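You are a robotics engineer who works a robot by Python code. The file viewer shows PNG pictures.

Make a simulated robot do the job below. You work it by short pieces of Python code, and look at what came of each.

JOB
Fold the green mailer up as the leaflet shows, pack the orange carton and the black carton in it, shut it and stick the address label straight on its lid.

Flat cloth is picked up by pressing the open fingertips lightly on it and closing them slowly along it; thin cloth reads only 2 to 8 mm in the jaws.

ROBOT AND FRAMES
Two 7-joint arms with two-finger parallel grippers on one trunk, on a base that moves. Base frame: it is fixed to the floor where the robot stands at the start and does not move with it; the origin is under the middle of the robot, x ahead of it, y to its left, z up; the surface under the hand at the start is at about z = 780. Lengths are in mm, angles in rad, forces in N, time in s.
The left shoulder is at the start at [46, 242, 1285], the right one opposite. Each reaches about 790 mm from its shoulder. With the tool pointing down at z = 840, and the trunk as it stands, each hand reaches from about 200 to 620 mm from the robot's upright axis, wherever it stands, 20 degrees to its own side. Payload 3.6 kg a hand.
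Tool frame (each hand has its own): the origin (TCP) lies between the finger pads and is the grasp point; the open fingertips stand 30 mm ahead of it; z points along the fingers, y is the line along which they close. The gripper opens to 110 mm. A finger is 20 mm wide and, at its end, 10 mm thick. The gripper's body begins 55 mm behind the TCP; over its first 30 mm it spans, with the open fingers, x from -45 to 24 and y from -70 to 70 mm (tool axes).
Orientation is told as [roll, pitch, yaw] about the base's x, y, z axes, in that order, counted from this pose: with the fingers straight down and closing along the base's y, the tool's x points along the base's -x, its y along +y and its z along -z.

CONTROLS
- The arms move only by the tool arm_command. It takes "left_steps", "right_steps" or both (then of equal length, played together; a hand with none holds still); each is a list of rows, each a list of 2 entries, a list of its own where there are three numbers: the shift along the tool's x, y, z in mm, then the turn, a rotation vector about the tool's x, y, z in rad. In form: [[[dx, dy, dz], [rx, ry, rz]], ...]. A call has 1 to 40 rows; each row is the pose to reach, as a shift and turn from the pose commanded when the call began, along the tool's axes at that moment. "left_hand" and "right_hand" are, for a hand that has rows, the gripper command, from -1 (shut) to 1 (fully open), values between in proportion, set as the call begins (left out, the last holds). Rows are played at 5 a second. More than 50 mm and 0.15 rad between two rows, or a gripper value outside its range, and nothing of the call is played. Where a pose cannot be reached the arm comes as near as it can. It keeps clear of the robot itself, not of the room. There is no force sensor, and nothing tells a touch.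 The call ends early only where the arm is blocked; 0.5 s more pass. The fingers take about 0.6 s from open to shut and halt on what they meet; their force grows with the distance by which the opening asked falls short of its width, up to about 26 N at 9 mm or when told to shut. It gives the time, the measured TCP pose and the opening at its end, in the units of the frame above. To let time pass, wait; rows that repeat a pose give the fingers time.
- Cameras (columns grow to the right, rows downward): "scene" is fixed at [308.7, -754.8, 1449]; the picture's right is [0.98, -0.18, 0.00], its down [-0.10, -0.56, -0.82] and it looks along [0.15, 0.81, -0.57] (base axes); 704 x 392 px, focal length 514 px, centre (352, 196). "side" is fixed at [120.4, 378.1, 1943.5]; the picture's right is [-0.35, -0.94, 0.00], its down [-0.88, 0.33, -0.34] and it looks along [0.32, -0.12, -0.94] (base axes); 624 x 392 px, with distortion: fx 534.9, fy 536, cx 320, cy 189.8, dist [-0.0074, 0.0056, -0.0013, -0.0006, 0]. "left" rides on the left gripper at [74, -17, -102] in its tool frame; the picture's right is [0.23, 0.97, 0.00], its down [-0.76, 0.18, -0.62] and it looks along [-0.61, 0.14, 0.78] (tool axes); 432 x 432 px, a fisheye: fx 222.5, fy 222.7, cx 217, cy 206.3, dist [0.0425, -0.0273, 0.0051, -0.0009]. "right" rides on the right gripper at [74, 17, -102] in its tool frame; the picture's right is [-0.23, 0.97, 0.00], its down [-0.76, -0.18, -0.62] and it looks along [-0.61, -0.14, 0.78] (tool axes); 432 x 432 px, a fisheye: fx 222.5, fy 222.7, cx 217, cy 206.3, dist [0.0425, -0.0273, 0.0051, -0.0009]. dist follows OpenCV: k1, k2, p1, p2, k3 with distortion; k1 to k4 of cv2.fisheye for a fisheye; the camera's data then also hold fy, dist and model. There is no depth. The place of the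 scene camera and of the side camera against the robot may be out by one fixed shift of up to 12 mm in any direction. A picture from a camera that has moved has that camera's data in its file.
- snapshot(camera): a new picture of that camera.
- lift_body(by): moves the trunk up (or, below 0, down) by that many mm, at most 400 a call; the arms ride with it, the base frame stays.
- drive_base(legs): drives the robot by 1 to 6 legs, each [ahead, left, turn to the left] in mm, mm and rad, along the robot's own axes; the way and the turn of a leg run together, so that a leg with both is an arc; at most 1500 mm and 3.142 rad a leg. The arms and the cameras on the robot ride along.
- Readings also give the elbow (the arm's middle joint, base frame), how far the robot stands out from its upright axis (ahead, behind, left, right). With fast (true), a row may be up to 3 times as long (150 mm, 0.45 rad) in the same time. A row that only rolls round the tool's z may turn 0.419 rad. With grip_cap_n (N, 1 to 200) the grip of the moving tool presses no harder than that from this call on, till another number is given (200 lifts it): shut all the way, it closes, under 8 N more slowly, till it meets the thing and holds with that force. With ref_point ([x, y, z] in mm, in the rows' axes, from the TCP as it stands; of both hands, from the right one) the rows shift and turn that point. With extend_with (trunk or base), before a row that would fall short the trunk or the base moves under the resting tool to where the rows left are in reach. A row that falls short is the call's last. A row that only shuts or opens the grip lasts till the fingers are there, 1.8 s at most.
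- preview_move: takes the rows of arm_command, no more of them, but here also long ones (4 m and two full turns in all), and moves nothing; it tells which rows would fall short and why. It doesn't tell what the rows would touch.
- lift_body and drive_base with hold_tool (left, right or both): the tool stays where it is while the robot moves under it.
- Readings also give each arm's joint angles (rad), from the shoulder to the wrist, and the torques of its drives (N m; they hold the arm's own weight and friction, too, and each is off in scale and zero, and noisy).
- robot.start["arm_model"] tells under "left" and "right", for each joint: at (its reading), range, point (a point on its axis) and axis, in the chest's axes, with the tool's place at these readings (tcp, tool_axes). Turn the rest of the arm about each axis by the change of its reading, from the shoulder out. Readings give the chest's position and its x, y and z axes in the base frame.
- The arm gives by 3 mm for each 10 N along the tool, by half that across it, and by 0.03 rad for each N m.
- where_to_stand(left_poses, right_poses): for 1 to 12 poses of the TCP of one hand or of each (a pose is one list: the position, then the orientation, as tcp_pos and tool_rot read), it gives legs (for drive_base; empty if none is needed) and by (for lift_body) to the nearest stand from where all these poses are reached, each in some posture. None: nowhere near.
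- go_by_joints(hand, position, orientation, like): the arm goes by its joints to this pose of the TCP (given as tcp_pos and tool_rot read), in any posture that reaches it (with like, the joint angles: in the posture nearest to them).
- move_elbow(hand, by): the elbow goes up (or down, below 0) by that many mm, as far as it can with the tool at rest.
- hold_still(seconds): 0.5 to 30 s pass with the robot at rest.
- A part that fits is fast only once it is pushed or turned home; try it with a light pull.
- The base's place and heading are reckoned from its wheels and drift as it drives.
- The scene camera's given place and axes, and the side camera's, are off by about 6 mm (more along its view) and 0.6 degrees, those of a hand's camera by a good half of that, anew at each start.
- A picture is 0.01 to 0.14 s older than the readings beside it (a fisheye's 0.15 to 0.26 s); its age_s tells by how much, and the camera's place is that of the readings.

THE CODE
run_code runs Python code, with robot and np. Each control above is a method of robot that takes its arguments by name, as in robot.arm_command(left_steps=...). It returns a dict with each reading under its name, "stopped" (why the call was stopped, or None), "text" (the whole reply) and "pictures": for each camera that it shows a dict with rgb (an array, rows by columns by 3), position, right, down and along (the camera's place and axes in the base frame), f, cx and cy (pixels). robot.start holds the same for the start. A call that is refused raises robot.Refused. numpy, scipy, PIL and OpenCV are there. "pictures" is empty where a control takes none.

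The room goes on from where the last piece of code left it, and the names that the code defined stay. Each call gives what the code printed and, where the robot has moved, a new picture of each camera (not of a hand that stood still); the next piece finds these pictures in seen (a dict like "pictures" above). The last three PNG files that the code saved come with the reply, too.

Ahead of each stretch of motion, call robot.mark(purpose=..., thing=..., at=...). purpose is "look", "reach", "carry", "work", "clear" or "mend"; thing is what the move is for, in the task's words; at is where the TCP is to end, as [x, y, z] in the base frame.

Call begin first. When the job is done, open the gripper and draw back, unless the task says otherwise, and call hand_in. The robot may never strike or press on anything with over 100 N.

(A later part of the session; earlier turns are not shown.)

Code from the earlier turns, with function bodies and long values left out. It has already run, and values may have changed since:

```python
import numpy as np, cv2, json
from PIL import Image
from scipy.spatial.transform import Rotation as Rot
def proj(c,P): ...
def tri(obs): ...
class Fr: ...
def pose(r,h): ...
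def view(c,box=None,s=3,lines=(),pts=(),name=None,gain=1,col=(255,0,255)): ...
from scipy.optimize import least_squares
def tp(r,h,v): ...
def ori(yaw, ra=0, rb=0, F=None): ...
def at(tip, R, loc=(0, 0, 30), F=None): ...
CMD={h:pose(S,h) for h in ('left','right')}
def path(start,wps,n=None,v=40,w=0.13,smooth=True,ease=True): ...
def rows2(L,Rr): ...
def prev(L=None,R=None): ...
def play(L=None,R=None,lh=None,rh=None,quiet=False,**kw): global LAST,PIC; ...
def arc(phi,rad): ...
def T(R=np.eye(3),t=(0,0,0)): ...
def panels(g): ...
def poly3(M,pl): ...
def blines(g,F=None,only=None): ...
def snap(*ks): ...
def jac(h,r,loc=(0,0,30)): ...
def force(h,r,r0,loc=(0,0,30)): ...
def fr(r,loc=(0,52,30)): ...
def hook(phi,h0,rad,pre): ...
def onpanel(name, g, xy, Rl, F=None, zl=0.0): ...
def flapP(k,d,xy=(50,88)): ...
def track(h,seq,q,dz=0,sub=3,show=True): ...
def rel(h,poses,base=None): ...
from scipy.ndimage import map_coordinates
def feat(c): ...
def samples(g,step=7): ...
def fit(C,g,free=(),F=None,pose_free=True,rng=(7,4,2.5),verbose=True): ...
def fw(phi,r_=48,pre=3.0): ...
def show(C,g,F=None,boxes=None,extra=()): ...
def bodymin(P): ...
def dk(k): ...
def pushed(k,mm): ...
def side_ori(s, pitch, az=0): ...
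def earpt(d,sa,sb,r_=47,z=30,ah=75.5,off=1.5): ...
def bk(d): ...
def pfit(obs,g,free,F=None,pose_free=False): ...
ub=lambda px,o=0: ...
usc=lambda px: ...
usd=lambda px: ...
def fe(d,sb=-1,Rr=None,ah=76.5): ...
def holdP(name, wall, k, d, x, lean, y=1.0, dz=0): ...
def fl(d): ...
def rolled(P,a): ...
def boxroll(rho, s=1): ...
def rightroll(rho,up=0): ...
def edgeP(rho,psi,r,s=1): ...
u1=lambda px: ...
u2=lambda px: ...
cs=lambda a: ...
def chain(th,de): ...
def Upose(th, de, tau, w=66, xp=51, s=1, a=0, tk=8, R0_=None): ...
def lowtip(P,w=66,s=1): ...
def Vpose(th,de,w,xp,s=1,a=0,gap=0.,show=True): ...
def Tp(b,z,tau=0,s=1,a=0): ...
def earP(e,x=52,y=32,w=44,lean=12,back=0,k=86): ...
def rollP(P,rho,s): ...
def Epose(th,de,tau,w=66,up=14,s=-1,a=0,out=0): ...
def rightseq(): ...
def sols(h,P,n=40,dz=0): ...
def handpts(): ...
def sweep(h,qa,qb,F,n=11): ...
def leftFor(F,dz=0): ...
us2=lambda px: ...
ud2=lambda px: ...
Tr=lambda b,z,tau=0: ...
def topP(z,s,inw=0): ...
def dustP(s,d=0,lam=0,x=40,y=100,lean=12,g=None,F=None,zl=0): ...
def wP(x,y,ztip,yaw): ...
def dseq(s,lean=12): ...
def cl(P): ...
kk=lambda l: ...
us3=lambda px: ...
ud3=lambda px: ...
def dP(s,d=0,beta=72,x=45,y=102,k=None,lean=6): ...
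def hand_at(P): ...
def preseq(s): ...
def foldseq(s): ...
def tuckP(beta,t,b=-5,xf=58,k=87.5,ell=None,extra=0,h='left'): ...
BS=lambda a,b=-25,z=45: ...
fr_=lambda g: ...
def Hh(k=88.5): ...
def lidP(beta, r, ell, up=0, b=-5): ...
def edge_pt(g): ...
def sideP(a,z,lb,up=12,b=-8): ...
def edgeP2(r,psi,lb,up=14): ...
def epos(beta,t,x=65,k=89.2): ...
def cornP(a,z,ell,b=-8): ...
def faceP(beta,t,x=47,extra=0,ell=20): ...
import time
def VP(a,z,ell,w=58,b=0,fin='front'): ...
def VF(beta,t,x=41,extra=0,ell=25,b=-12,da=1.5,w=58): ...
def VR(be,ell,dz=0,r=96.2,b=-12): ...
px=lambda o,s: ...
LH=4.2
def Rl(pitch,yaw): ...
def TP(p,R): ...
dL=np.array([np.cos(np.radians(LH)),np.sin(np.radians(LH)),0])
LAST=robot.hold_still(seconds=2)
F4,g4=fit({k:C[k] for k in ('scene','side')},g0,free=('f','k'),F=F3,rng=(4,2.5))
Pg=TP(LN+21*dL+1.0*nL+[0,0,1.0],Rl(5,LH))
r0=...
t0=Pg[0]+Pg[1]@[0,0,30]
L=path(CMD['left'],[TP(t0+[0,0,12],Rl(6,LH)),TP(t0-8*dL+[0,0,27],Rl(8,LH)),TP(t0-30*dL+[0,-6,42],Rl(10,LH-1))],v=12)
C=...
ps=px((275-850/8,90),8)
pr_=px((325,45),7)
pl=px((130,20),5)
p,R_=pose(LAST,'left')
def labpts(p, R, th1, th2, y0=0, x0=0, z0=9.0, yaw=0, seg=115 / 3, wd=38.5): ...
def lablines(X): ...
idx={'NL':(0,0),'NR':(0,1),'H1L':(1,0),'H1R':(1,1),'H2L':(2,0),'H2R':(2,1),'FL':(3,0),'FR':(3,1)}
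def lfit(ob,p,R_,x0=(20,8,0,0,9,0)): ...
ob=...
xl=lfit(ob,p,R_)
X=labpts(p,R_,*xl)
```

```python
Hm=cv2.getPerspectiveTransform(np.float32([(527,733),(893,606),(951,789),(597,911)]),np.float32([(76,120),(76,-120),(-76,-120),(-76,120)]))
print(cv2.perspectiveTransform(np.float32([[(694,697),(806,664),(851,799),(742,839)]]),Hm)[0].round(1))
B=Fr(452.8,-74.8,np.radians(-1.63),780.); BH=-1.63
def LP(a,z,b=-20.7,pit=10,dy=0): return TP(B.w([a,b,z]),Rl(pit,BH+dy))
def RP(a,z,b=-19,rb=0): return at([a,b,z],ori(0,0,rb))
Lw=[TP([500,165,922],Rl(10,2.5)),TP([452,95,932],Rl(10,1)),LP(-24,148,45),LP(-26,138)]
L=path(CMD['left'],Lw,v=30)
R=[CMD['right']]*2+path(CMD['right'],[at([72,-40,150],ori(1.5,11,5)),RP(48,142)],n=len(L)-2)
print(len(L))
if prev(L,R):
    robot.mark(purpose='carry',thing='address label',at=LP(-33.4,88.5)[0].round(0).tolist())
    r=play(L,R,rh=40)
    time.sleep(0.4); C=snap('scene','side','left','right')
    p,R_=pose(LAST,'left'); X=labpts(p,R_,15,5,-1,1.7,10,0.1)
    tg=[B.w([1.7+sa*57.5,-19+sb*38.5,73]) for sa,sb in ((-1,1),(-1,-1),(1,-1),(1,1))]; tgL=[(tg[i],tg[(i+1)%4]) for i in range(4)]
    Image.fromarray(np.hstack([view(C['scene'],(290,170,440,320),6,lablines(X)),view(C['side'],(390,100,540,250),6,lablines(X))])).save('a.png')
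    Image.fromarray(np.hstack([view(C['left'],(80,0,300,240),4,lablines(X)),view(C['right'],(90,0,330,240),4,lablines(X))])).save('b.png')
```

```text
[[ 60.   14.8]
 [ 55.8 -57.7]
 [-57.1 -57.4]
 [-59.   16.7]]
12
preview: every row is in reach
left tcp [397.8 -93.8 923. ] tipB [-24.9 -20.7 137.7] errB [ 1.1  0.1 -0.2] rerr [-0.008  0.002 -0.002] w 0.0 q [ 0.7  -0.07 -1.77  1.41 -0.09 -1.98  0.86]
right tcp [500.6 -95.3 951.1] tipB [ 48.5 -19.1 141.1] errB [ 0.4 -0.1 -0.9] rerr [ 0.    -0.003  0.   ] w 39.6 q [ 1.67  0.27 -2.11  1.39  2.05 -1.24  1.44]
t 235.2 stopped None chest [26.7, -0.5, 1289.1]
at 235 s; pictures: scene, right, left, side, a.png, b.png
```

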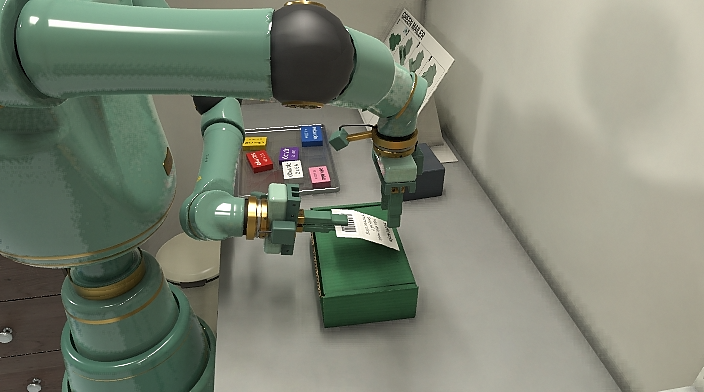

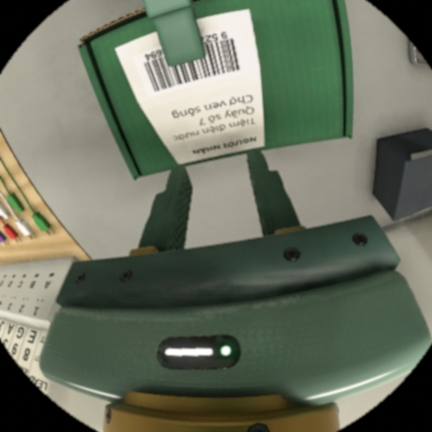

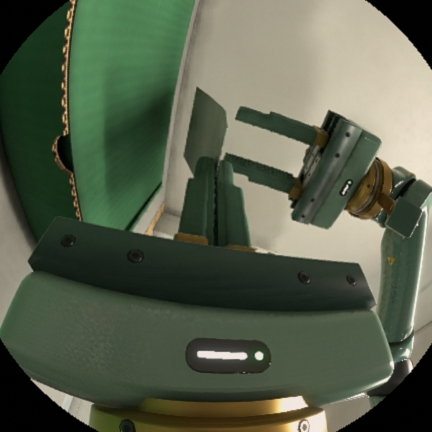

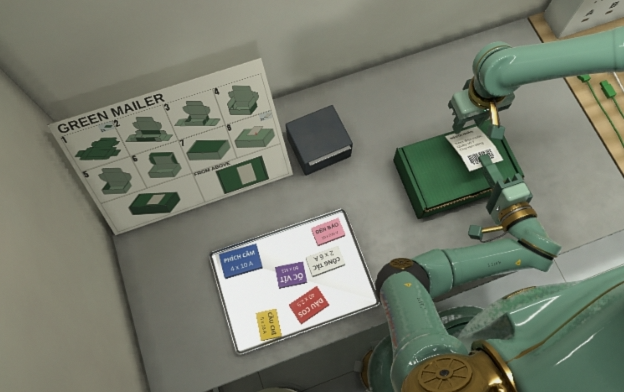

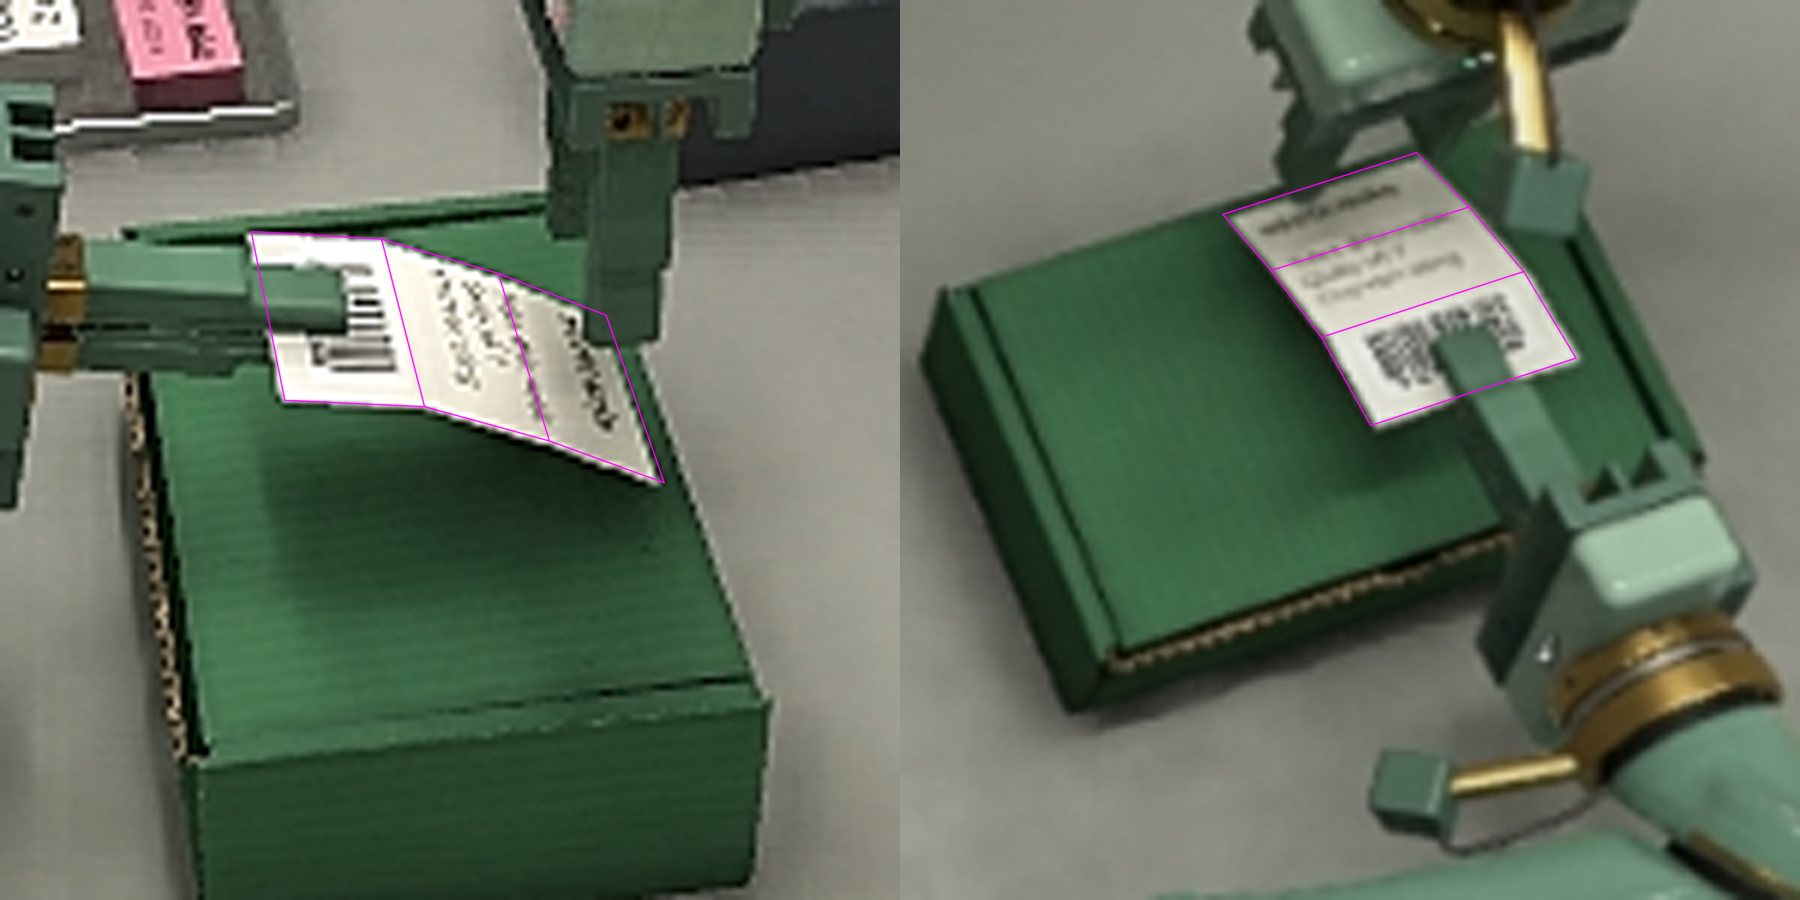

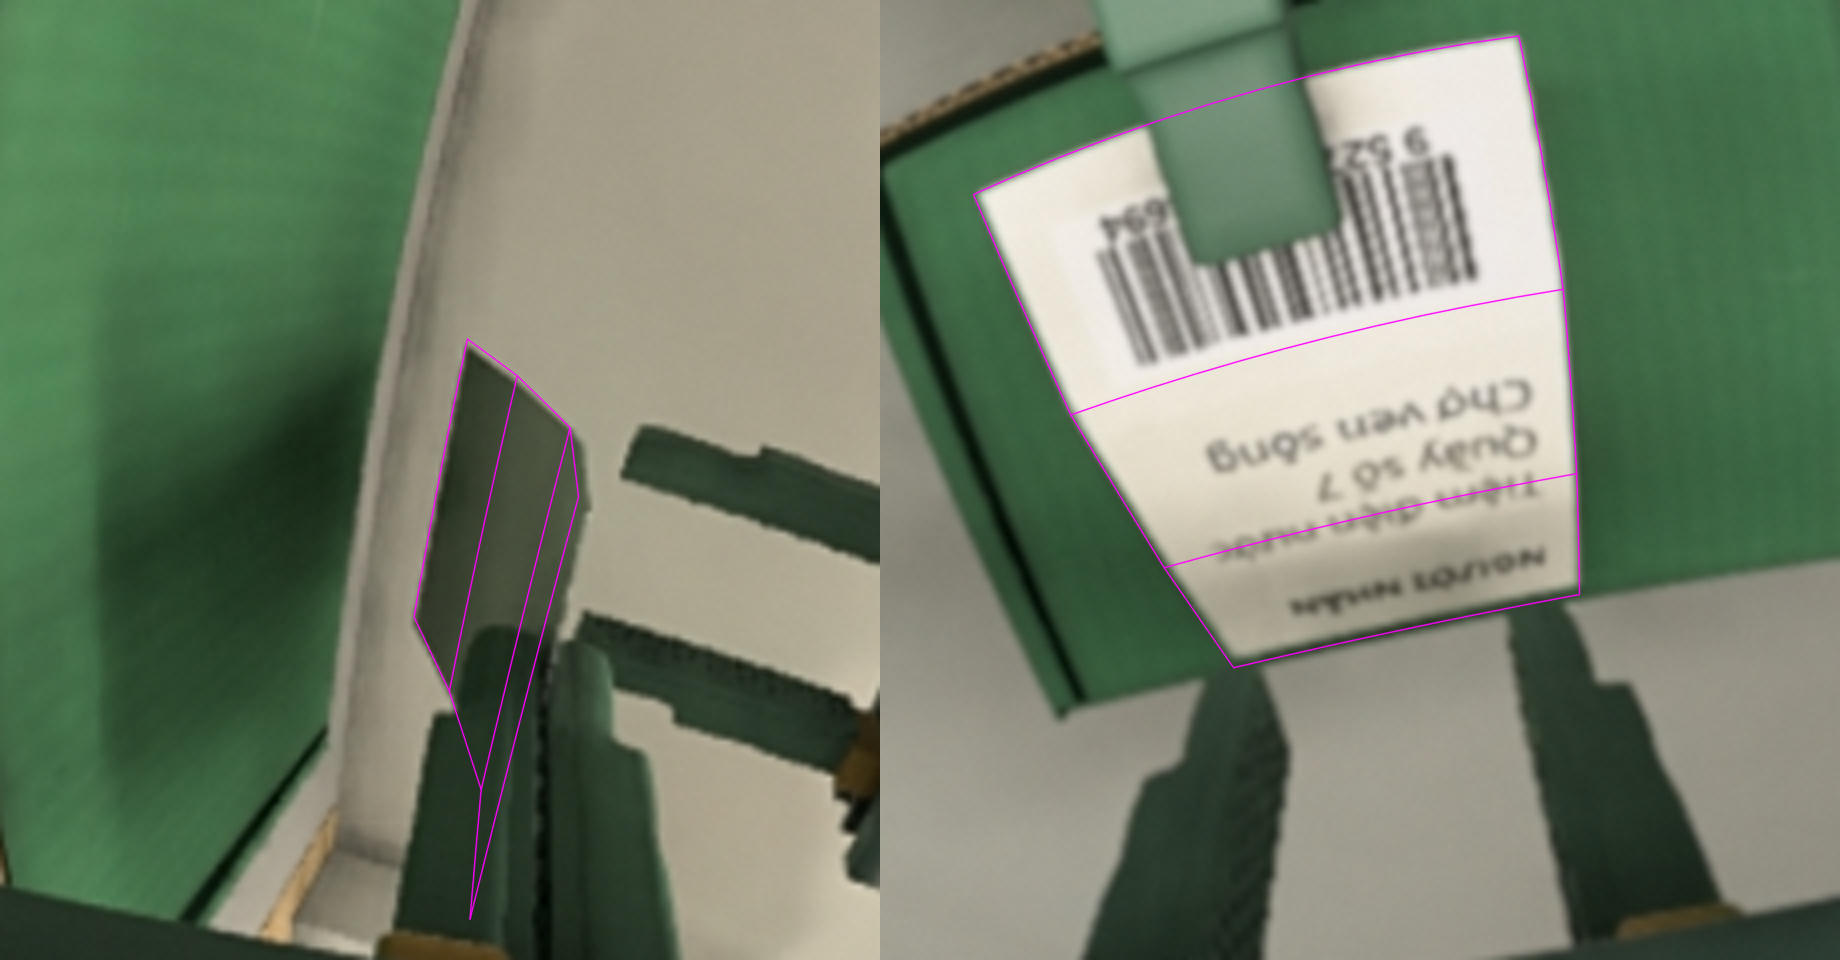

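```python
def edgefit(c,X,k,rg=5):
    # bright label's edges: measure offsets along model lines, return points
    out=[]; lum=c['rgb'].astype(float).min(2)
    for (a,b) in k:
        for t in np.linspace(.08,.92,9):
            P=a+(b-a)*t; uv=proj(c,P); d=proj(c,P+(b-a)*.01)-uv; d/=np.linalg.norm(d); n=np.array([d[1],-d[0]])
            if n@(uv-proj(c,X.reshape(-1,3).mean(0)))<0: n=-n
            s=np.arange(-rg,rg+.01,.1); f=map_coordinates(lum,[uv[1]+n[1]*s,uv[0]+n[0]*s],order=1)
            if f[0]-f[-1]>70 and f[-1]<90 and f[0]>130:
                j=np.where(f<(f[0]+f[-1])/2)[0][0]; out.append((a,b,t,uv+n*s[j],n))
    return out
def labfit(C,mk,x0,ks,pri,rg=4):
    x=np.array(x0,float)
    seg=lambda X:[(X[0,0],X[0,1]),(X[3,0],X[3,1])]+[(X[i,j],X[i+1,j]) for i in range(3) for j in (0,1)]
    for it in range(2):
        X=mk(x); M=[]
        for k in ks:
            for i,sg in enumerate(seg(X)): M+=[(C[k],i,t,uv,n) for _,_,t,uv,n in edgefit(C[k],X,[sg],rg)]
        def f(x):
            sg=seg(mk(x)); return np.r_[[(proj(c,sg[i][0]+(sg[i][1]-sg[i][0])*t)-uv)@n for c,i,t,uv,n in M],(x-x0)*pri]
        s=least_squares(f,x,loss='soft_l1',f_scale=.5); x=s.x
    print(ks,len(M),x.round(2),'rms',np.sqrt(np.mean(s.fun**2)).round(2)); return x
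mk=lambda x:labpts(p,R_,*x)
for ks in (('right',),('side',),('scene',),('right','side','scene')):
    x=labfit(C,mk,[15,5,-1,1.7,10,0.1,115/3,38.5],ks,np.array([.2,.2,.5,.02,.02,.02,.5,.5]))
    Xb=B.l(mk(x)); n_,f_=Xb[0].mean(0),Xb[3].mean(0); print('  near',n_.round(1),'far',f_.round(1),'heading',np.degrees(np.arctan2(f_[1]-n_[1],f_[0]-n_[0])).round(2))
for ks in (('right',),('side',),('scene',)): Fq,_=fit({k:C[k] for k in ks},g4,F=B,rng=(3,2.5))
```

```text
('right',) 62 [16.28  4.64 -1.15  1.86  9.99  0.2  38.06 38.25] rms 0.11
  near [-44.8 -18.7 140.1] far [ 59.4 -18.9  96.8] heading -0.08
('side',) 48 [15.31  4.65 -1.    0.21  8.33  0.57 38.37 38.5 ] rms 0.11
  near [-46.4 -20.4 140.6] far [ 59.2 -19.8  98.1] heading 0.31
('scene',) 51 [16.21  4.27 -0.99  0.96  8.68  0.27 38.41 38.59] rms 0.72
  near [-46.1 -19.6 140.5] far [ 59.2 -19.6  97.1] heading 0.0
('right', 'side', 'scene') 163 [16.37  4.62 -1.44  1.75  9.92  0.17 38.24 38.37] rms 0.45
  near [-44.9 -18.8 139.8] far [ 59.7 -19.   96.3] heading -0.11
fit [452.4 -75. ] -1.58 shift [-0.4 -0.2] {} rms 0.61 {'f': 8, 'k': 16, 'sl': 18, 'tl': 18, 'sr': 21, 'tr': 20, 'lid': 16}
fit [452.5 -72.8] -1.11 shift [-0.3  2. ] {} rms 0.81 {'base': 30, 'f': 7, 'k': 26, 'efr': 1, 'efl': 7, 'ekl': 17, 'sl': 32, 'sr': 2, 'tr': 2, 'lid': 17, 'tuck': 1}
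fit [453.  -78.7] -1.74 shift [ 0.3 -3.9] {} rms 0.95 {'base': 49, 'f': 46, 'k': 32, 'efr': 4, 'efl': 4, 'ekr': 9, 'sl': 3, 'tl': 2, 'il': 1, 'sr': 35, 'lid': 20}
at 235 s; pictures: none, as the robot has not moved
```

```python
L=path(CMD['left'],[LP(-26.5,125,-21.2),LP(-26.8,116,-21.5)],v=13,ease=False)+path(LP(-26.8,116,-21.5),[LP(-29.6,108,-21.5),LP(-32.6,99,-21.5),LP(-34.4,89,-21.5)],v=7,ease=False)
R=path(CMD['right'],[RP(42,96,-20)],n=len(L))
if prev(L,R):
    robot.mark(purpose='carry',thing='address label',at=L[-1][0].round(0).tolist())
    r=play(L,R)
    time.sleep(0.4); C=snap('scene','side','left','right')
    p,R_=pose(LAST,'left')
    for ks in (('right',),('side',),('right','side','scene')):
        x=labfit(C,mk,[2,-3,-1.3,1.8,10,0.15,38.1,38.3],ks,np.array([.2,.2,.5,.02,.02,.02,.5,.5]))
        Xb=B.l(mk(x)); n_,f_=Xb[0].mean(0),Xb[3].mean(0); print('  near',n_.round(1),'far',f_.round(1),'heading',np.degrees(np.arctan2(f_[1]-n_[1],f_[0]-n_[0])).round(2),Xb.mean(1)[:,2].round(1))
    X=mk(x)
    Image.fromarray(np.hstack([view(C['scene'],(290,170,440,320),6,tgL),view(C['side'],(390,100,540,250),6,tgL)])).save('a.png')
    Image.fromarray(np.hstack([view(C['left'],(80,0,300,240),4,gain=1.3),view(C['right'],(90,0,330,240),4,tgL)])).save('b.png')
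```

```text
preview: every row is in reach
left tcp [389.  -95.4 873.5] tipB [-33.7 -22.6  88.2] errB [ 0.8 -0.9 -0.7] rerr [-0.01   0.003 -0.004] w 0.0 q [ 0.66 -0.13 -1.85  1.22 -0.13 -1.91  0.97]
right tcp [494.2 -95.4 905.5] tipB [ 42.  -19.4  95.5] errB [-0.   0.6 -0.5] rerr [ 0.    -0.001  0.   ] w 39.6 q [ 1.58  0.25 -2.13  1.34  1.96 -1.17  1.43]
t 237.1 stopped None chest [26.7, -0.6, 1288.2]
('right',) 53 [ 0.19 -3.81 -1.34  1.24  9.67  0.23 38.07 38.18] rms 0.1
  near [-53.9 -21.2  90.5] far [ 58.8 -21.4  72.5] heading -0.07 [90.5 83.7 76.9 72.5]
('side',) 46 [ 1.49 -4.63 -1.29  0.97  8.1   0.45 38.46 38.27] rms 0.35
  near [-55.4 -21.5  90.8] far [ 58.2 -21.2  71.5] heading 0.15 [90.8 84.  76.2 71.5]
('right', 'side', 'scene') 152 [ 0.22 -3.65 -1.52  1.21  9.54  0.25 37.96 38.25] rms 0.31
  near [-54.1 -21.3  90.3] far [ 58.3 -21.4  72.3] heading -0.06 [90.3 83.6 76.7 72.3]
at 237 s; pictures: scene, right, left, side, a.png, b.png
```

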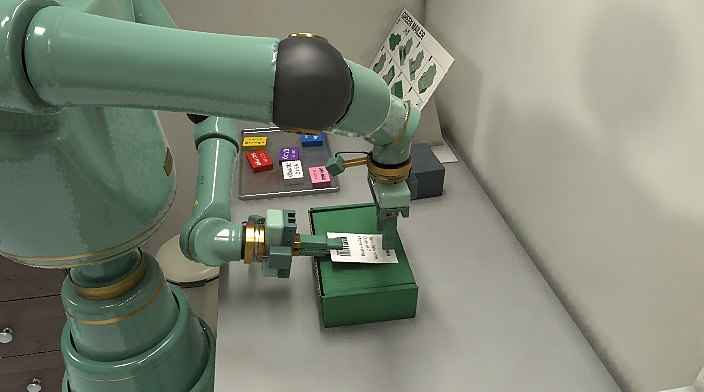

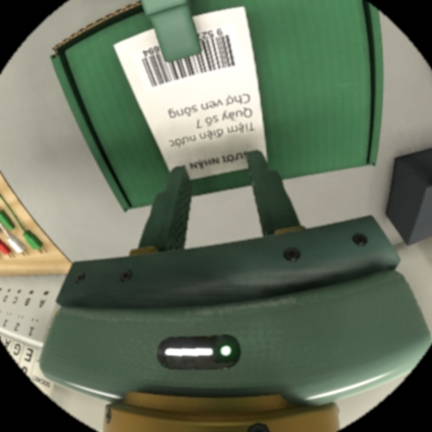

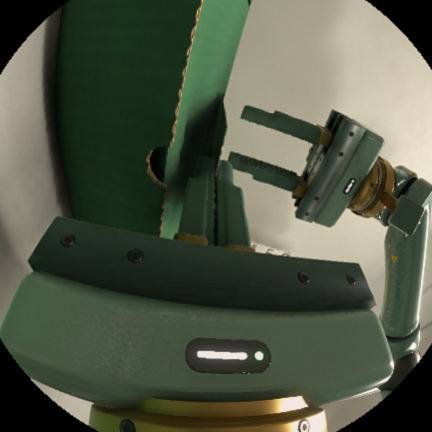

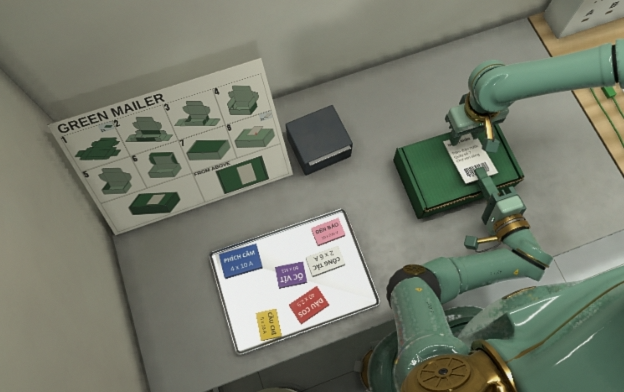

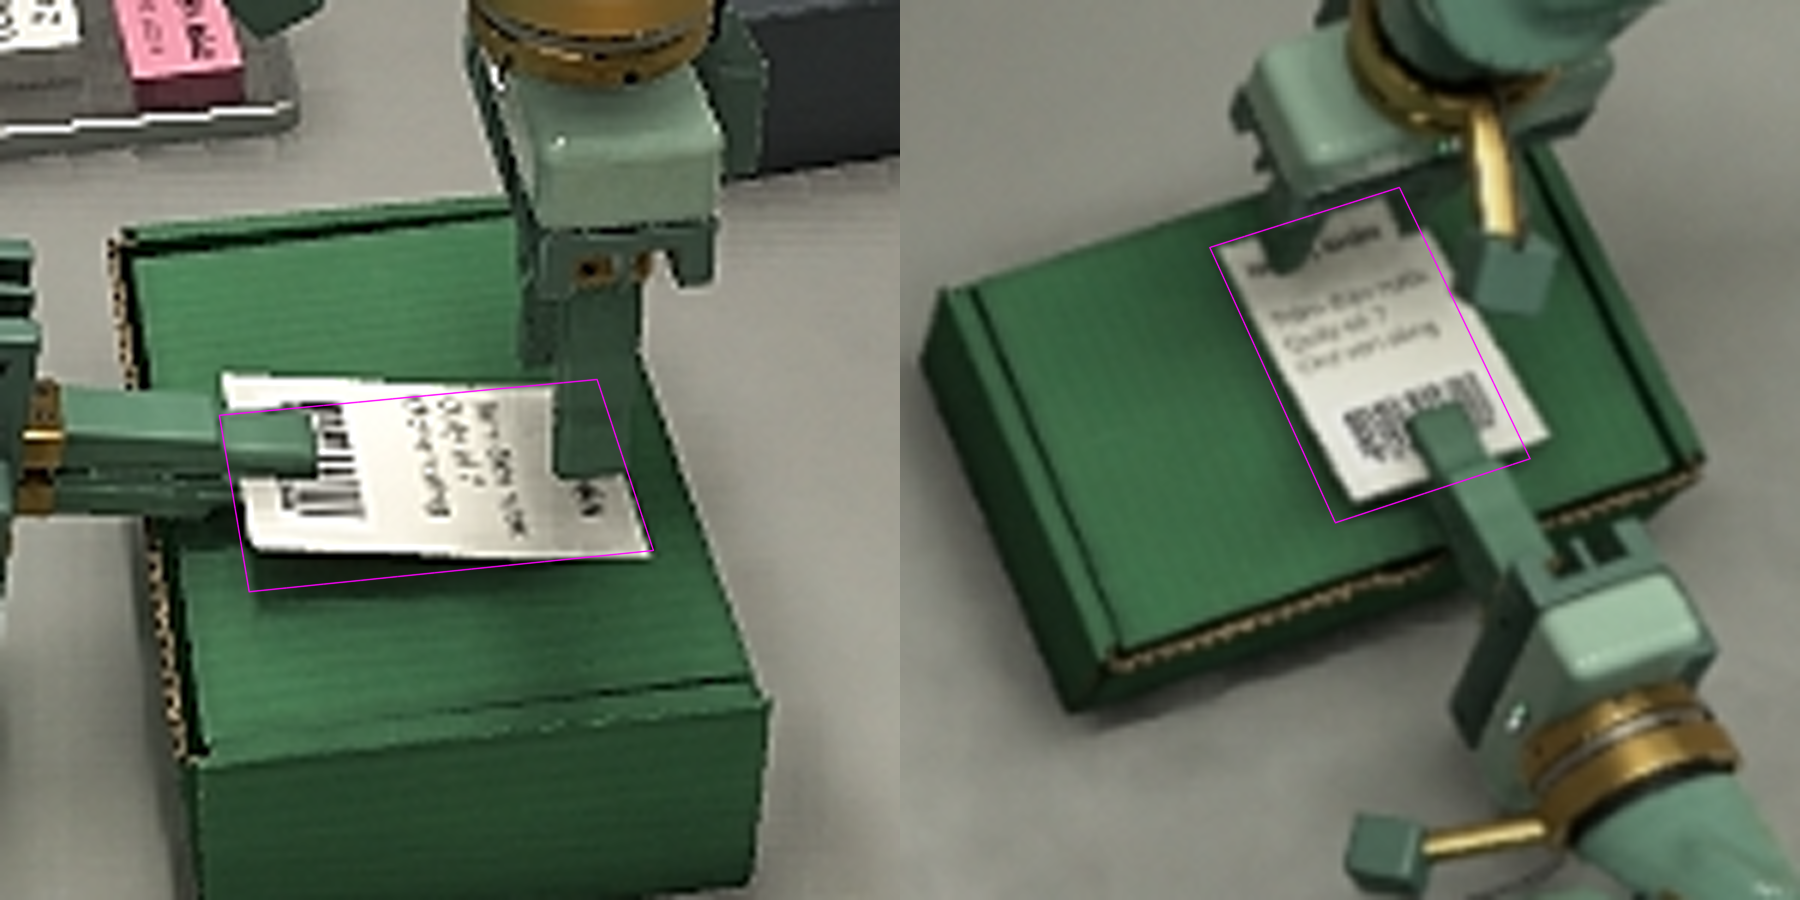

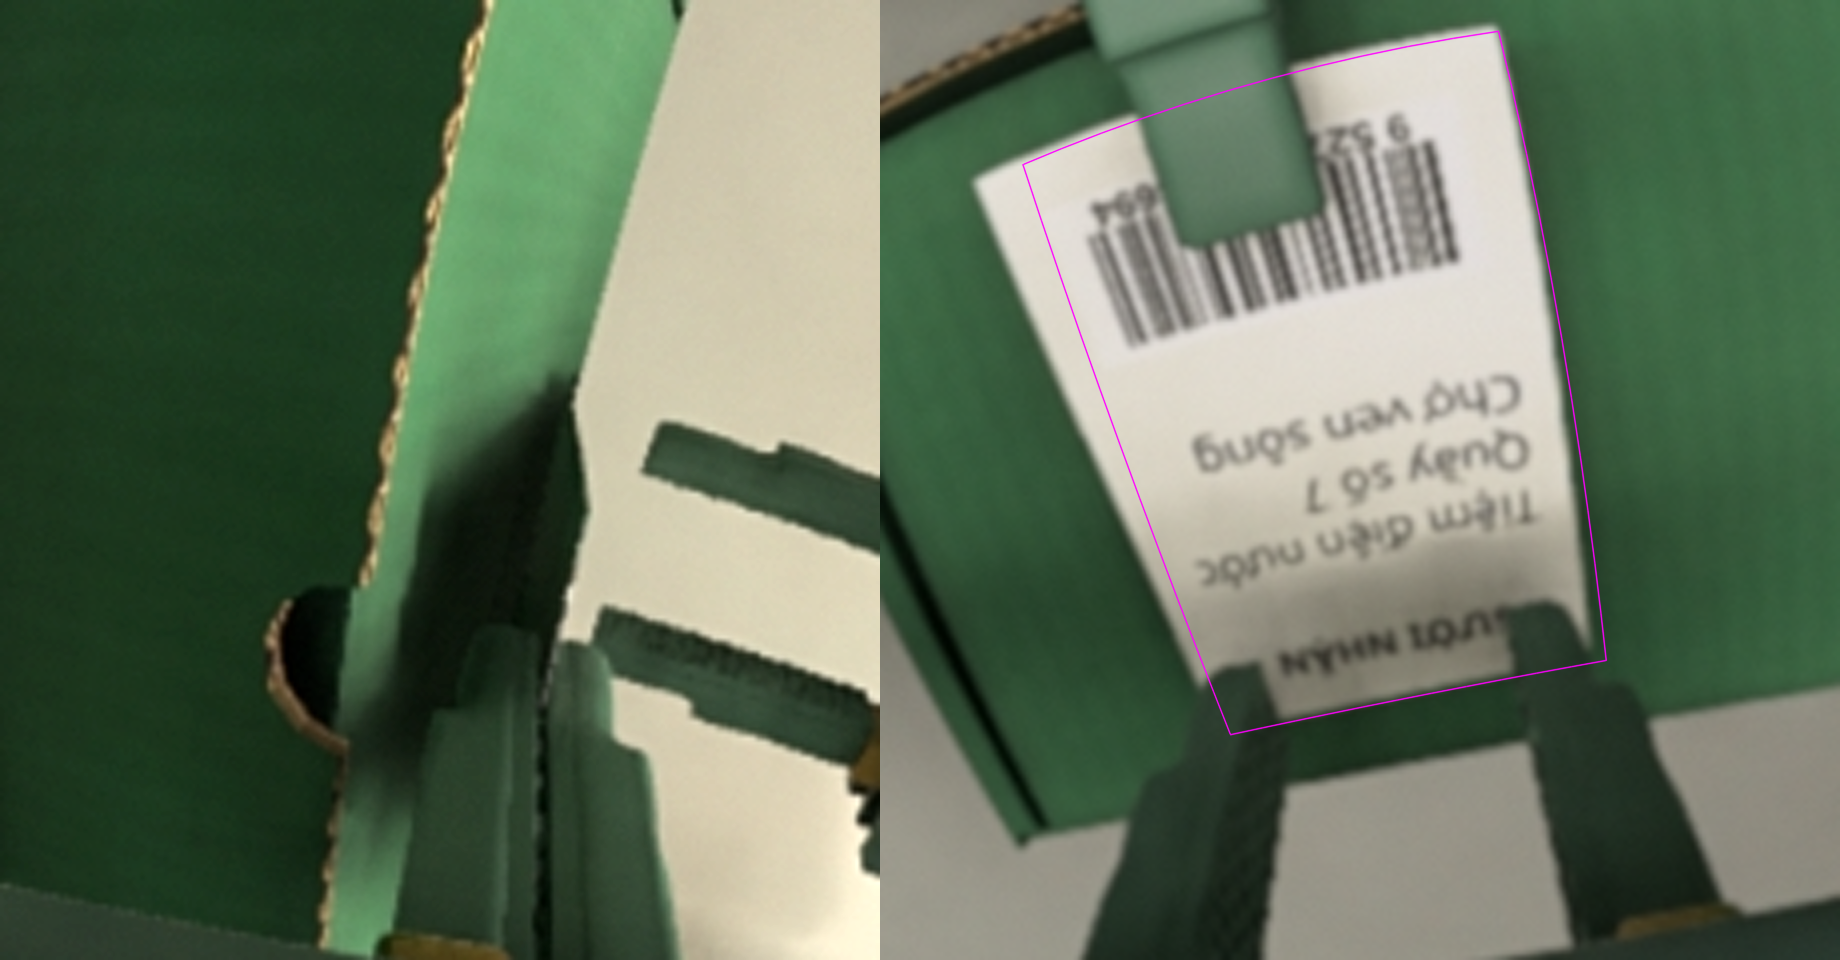

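```python
R=path(CMD['right'],[RP(40.5,79,-21.6)],v=9,ease=False)+[RP(40.3,74,-21.8),RP(40.3,71,-21.8),RP(40.3,69,-21.8),RP(40.3,69,-21.8),RP(40.3,69,-21.8)]
r0=LAST
if prev(None,R):
    robot.mark(purpose='work',thing='address label',at=R[-1][0].round(0).tolist())
    r=play(None,R)
    print(force('right',r,r0),force('left',r,r0))
    time.sleep(0.4); C=snap('scene','side','left','right')
    p,R_=pose(LAST,'left')
    for ks in (('right',),('right','side','scene')):
        x=labfit(C,mk,[6,-16,-1.3,1.3,9.7,0.2,38.1,38.3],ks,np.array([.1,.1,.5,.02,.02,.02,.5,.5]))
        Xb=B.l(mk(x)); n_,f_=Xb[0].mean(0),Xb[3].mean(0); print('  near',n_.round(1),'far',f_.round(1),'heading',np.degrees(np.arctan2(f_[1]-n_[1],f_[0]-n_[0])).round(2),Xb.mean(1)[:,2].round(1))
    Image.fromarray(np.hstack([view(C['scene'],(290,170,440,320),6),view(C['side'],(390,100,540,250),6)])).save('a.png')
    Image.fromarray(np.hstack([view(C['left'],(80,0,300,240),4,gain=1.6),view(C['right'],(90,0,330,240),4)])).save('b.png')
```

```text
preview: every row is in reach
left tcp [389.3 -95.4 873.2] tipB [-33.4 -22.6  87.9] errB [ 1.1 -0.9 -1. ] rerr [-0.004  0.002 -0.005] w 0.0 q [ 0.66 -0.13 -1.85  1.21 -0.13 -1.9   0.97]
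right tcp [492.4 -96.4 883.4] tipB [ 40.3 -20.5  73.4] errB [-0.1  1.3  4.4] rerr [ 0.    -0.004  0.   ] w 39.6 q [ 1.53  0.23 -2.15  1.29  1.94 -1.13  1.4 ]
t 238.7 stopped None chest [25.8, -0.4, 1287.7]
(array([ 1.5,  1.3, -7.6]), array([ 0.56,  0.2 , -0.6 ,  0.44, -0.  ,  0.07,  0.01])) (array([-4. ,  0.5,  1.4]), array([-0.54, -0.1 , -0.2 , -0.81, -0.09,  0.02,  0.06]))
('right',) 49 [  9.87 -20.38  -1.3    0.65   9.54   0.21  38.11  38.29] rms 0.18
  near [-53.7 -21.8  90.2] far [ 57.7 -22.   70.7] heading -0.1 [90.2 83.5 70.5 70.7]
('right', 'side', 'scene') 127 [  9.7  -21.96  -1.03   0.7    9.48   0.26  37.92  38.18] rms 0.42
  near [-53.7 -21.8  90.5] far [ 57.1 -21.8  72.4] heading -0.05 [90.5 83.8 71.  72.4]
at 239 s; pictures: scene, right, side, a.png, b.png
```

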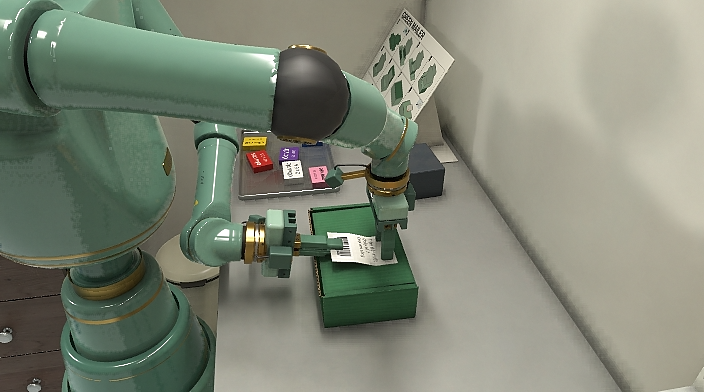

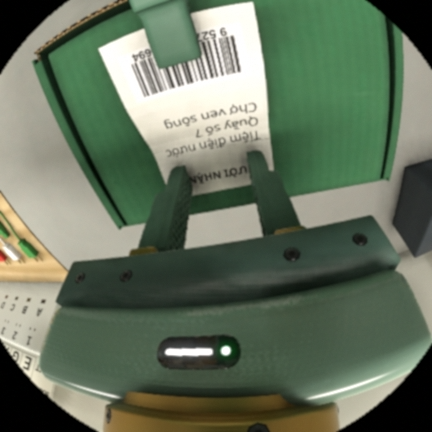

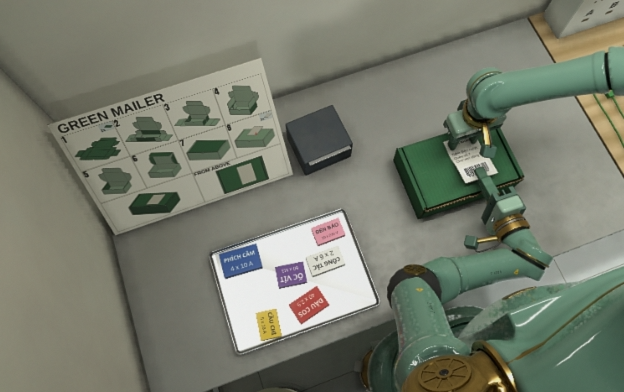

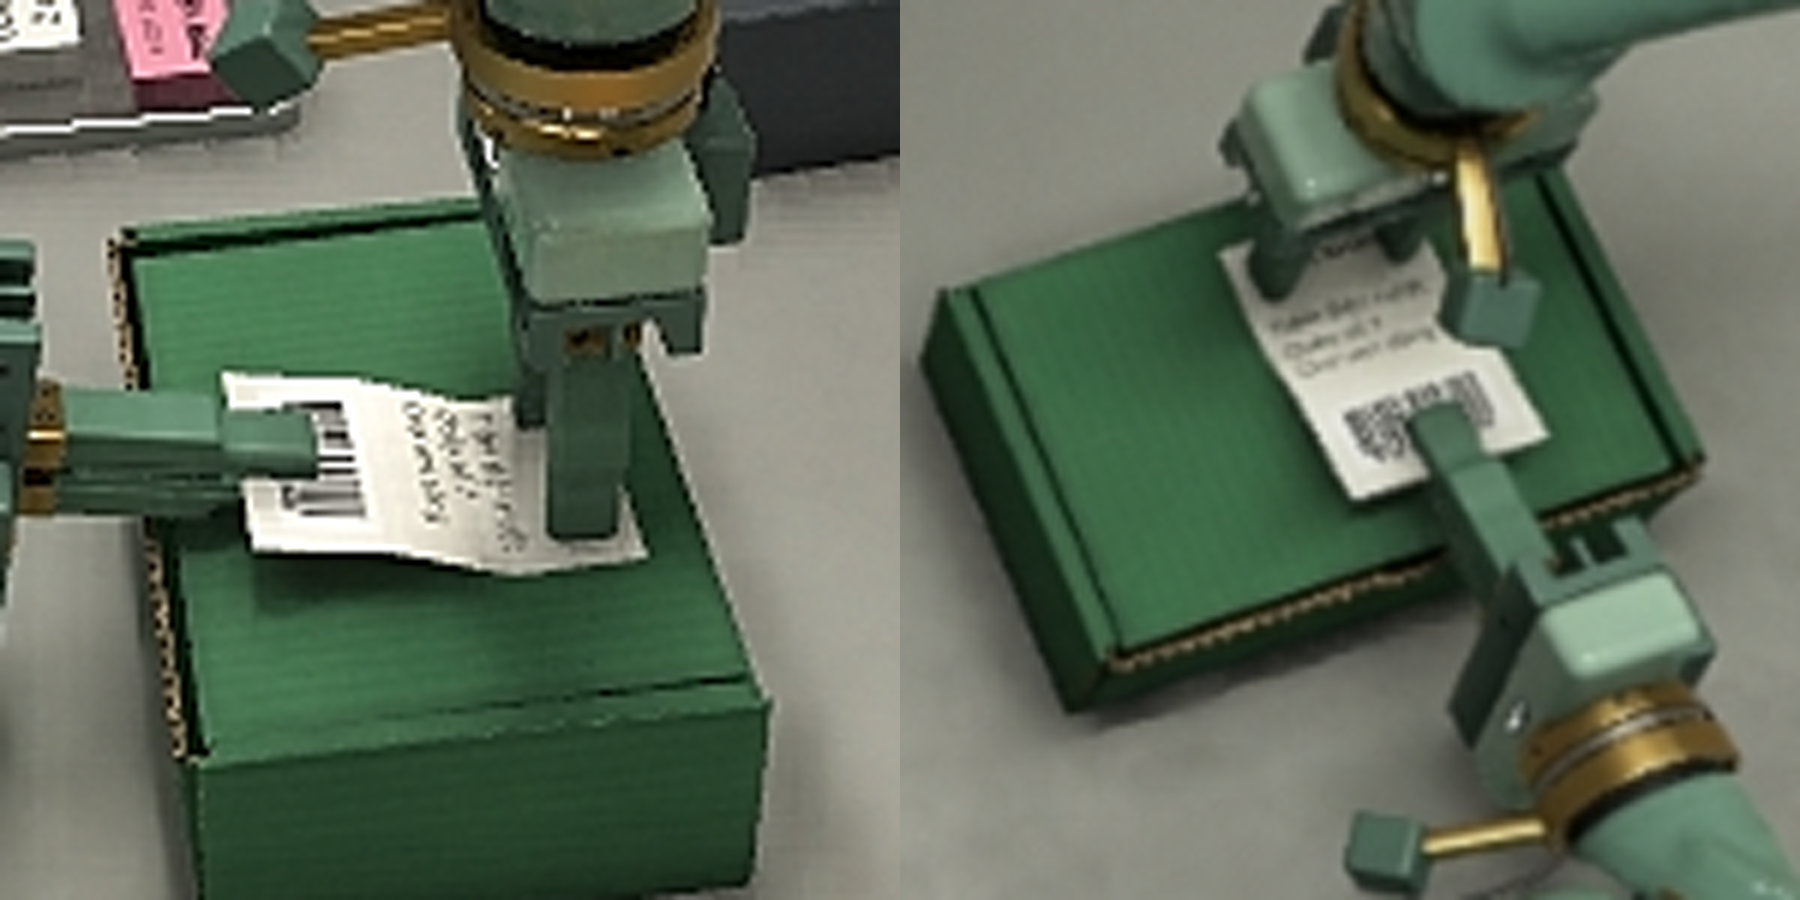

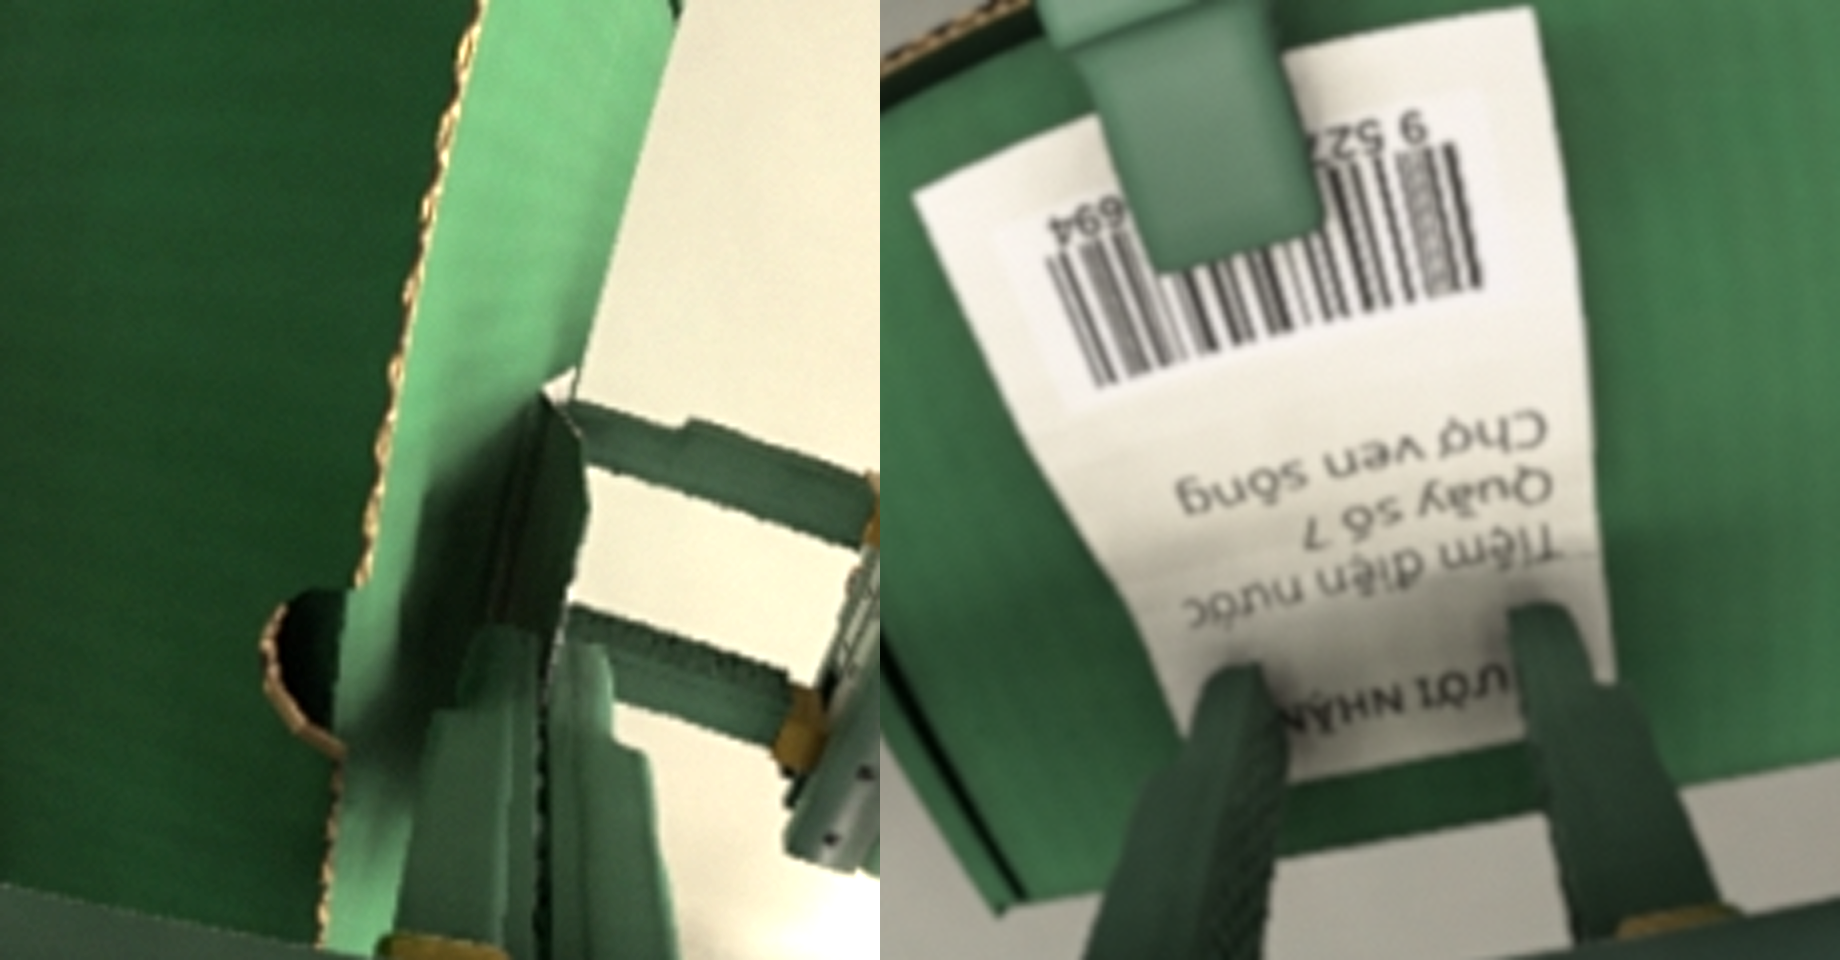

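```python
P0=LP(-34.4,91,-21.5); zt=P0[1][:,2]
L=[P0,P0]+path(P0,[(P0[0]-zt*14+[0,0,-1.5],P0[1]),(P0[0]-zt*38+[0,0,-3],P0[1])],v=9)
if prev(L):
    robot.mark(purpose='clear',thing='address label',at=L[-1][0].round(0).tolist())
    r=play(L,lh=9)
    time.sleep(0.4); C=snap('scene','side','left','right')
    Image.fromarray(np.hstack([view(C['scene'],(290,170,440,320),6),view(C['side'],(390,100,540,250),6)])).save('a.png')
    Image.fromarray(np.hstack([view(C['left'],(80,0,300,240),4,gain=1.6),view(C['right'],(90,0,330,240),4)])).save('b.png')
```

```text
preview: every row is in reach
left tcp [351.5 -95.4 880.7] tipB [-71.1 -23.5  95.4] errB [ 0.7 -2.   0.9] rerr [-0.004  0.002 -0.002] w 8.2 q [ 0.6  -0.11 -1.85  1.31 -0.14 -2.02  0.97]
right tcp [492.4 -96.3 883.4] tipB [ 40.3 -20.4  73.4] errB [-0.1  1.4  4.4] rerr [ 0.    -0.004  0.   ] w 39.6 q [ 1.53  0.23 -2.15  1.29  1.94 -1.12  1.4 ]
t 241.0 stopped None chest [25.6, -0.2, 1287.8]
at 241 s; pictures: scene, left, side, a.png, b.png
```

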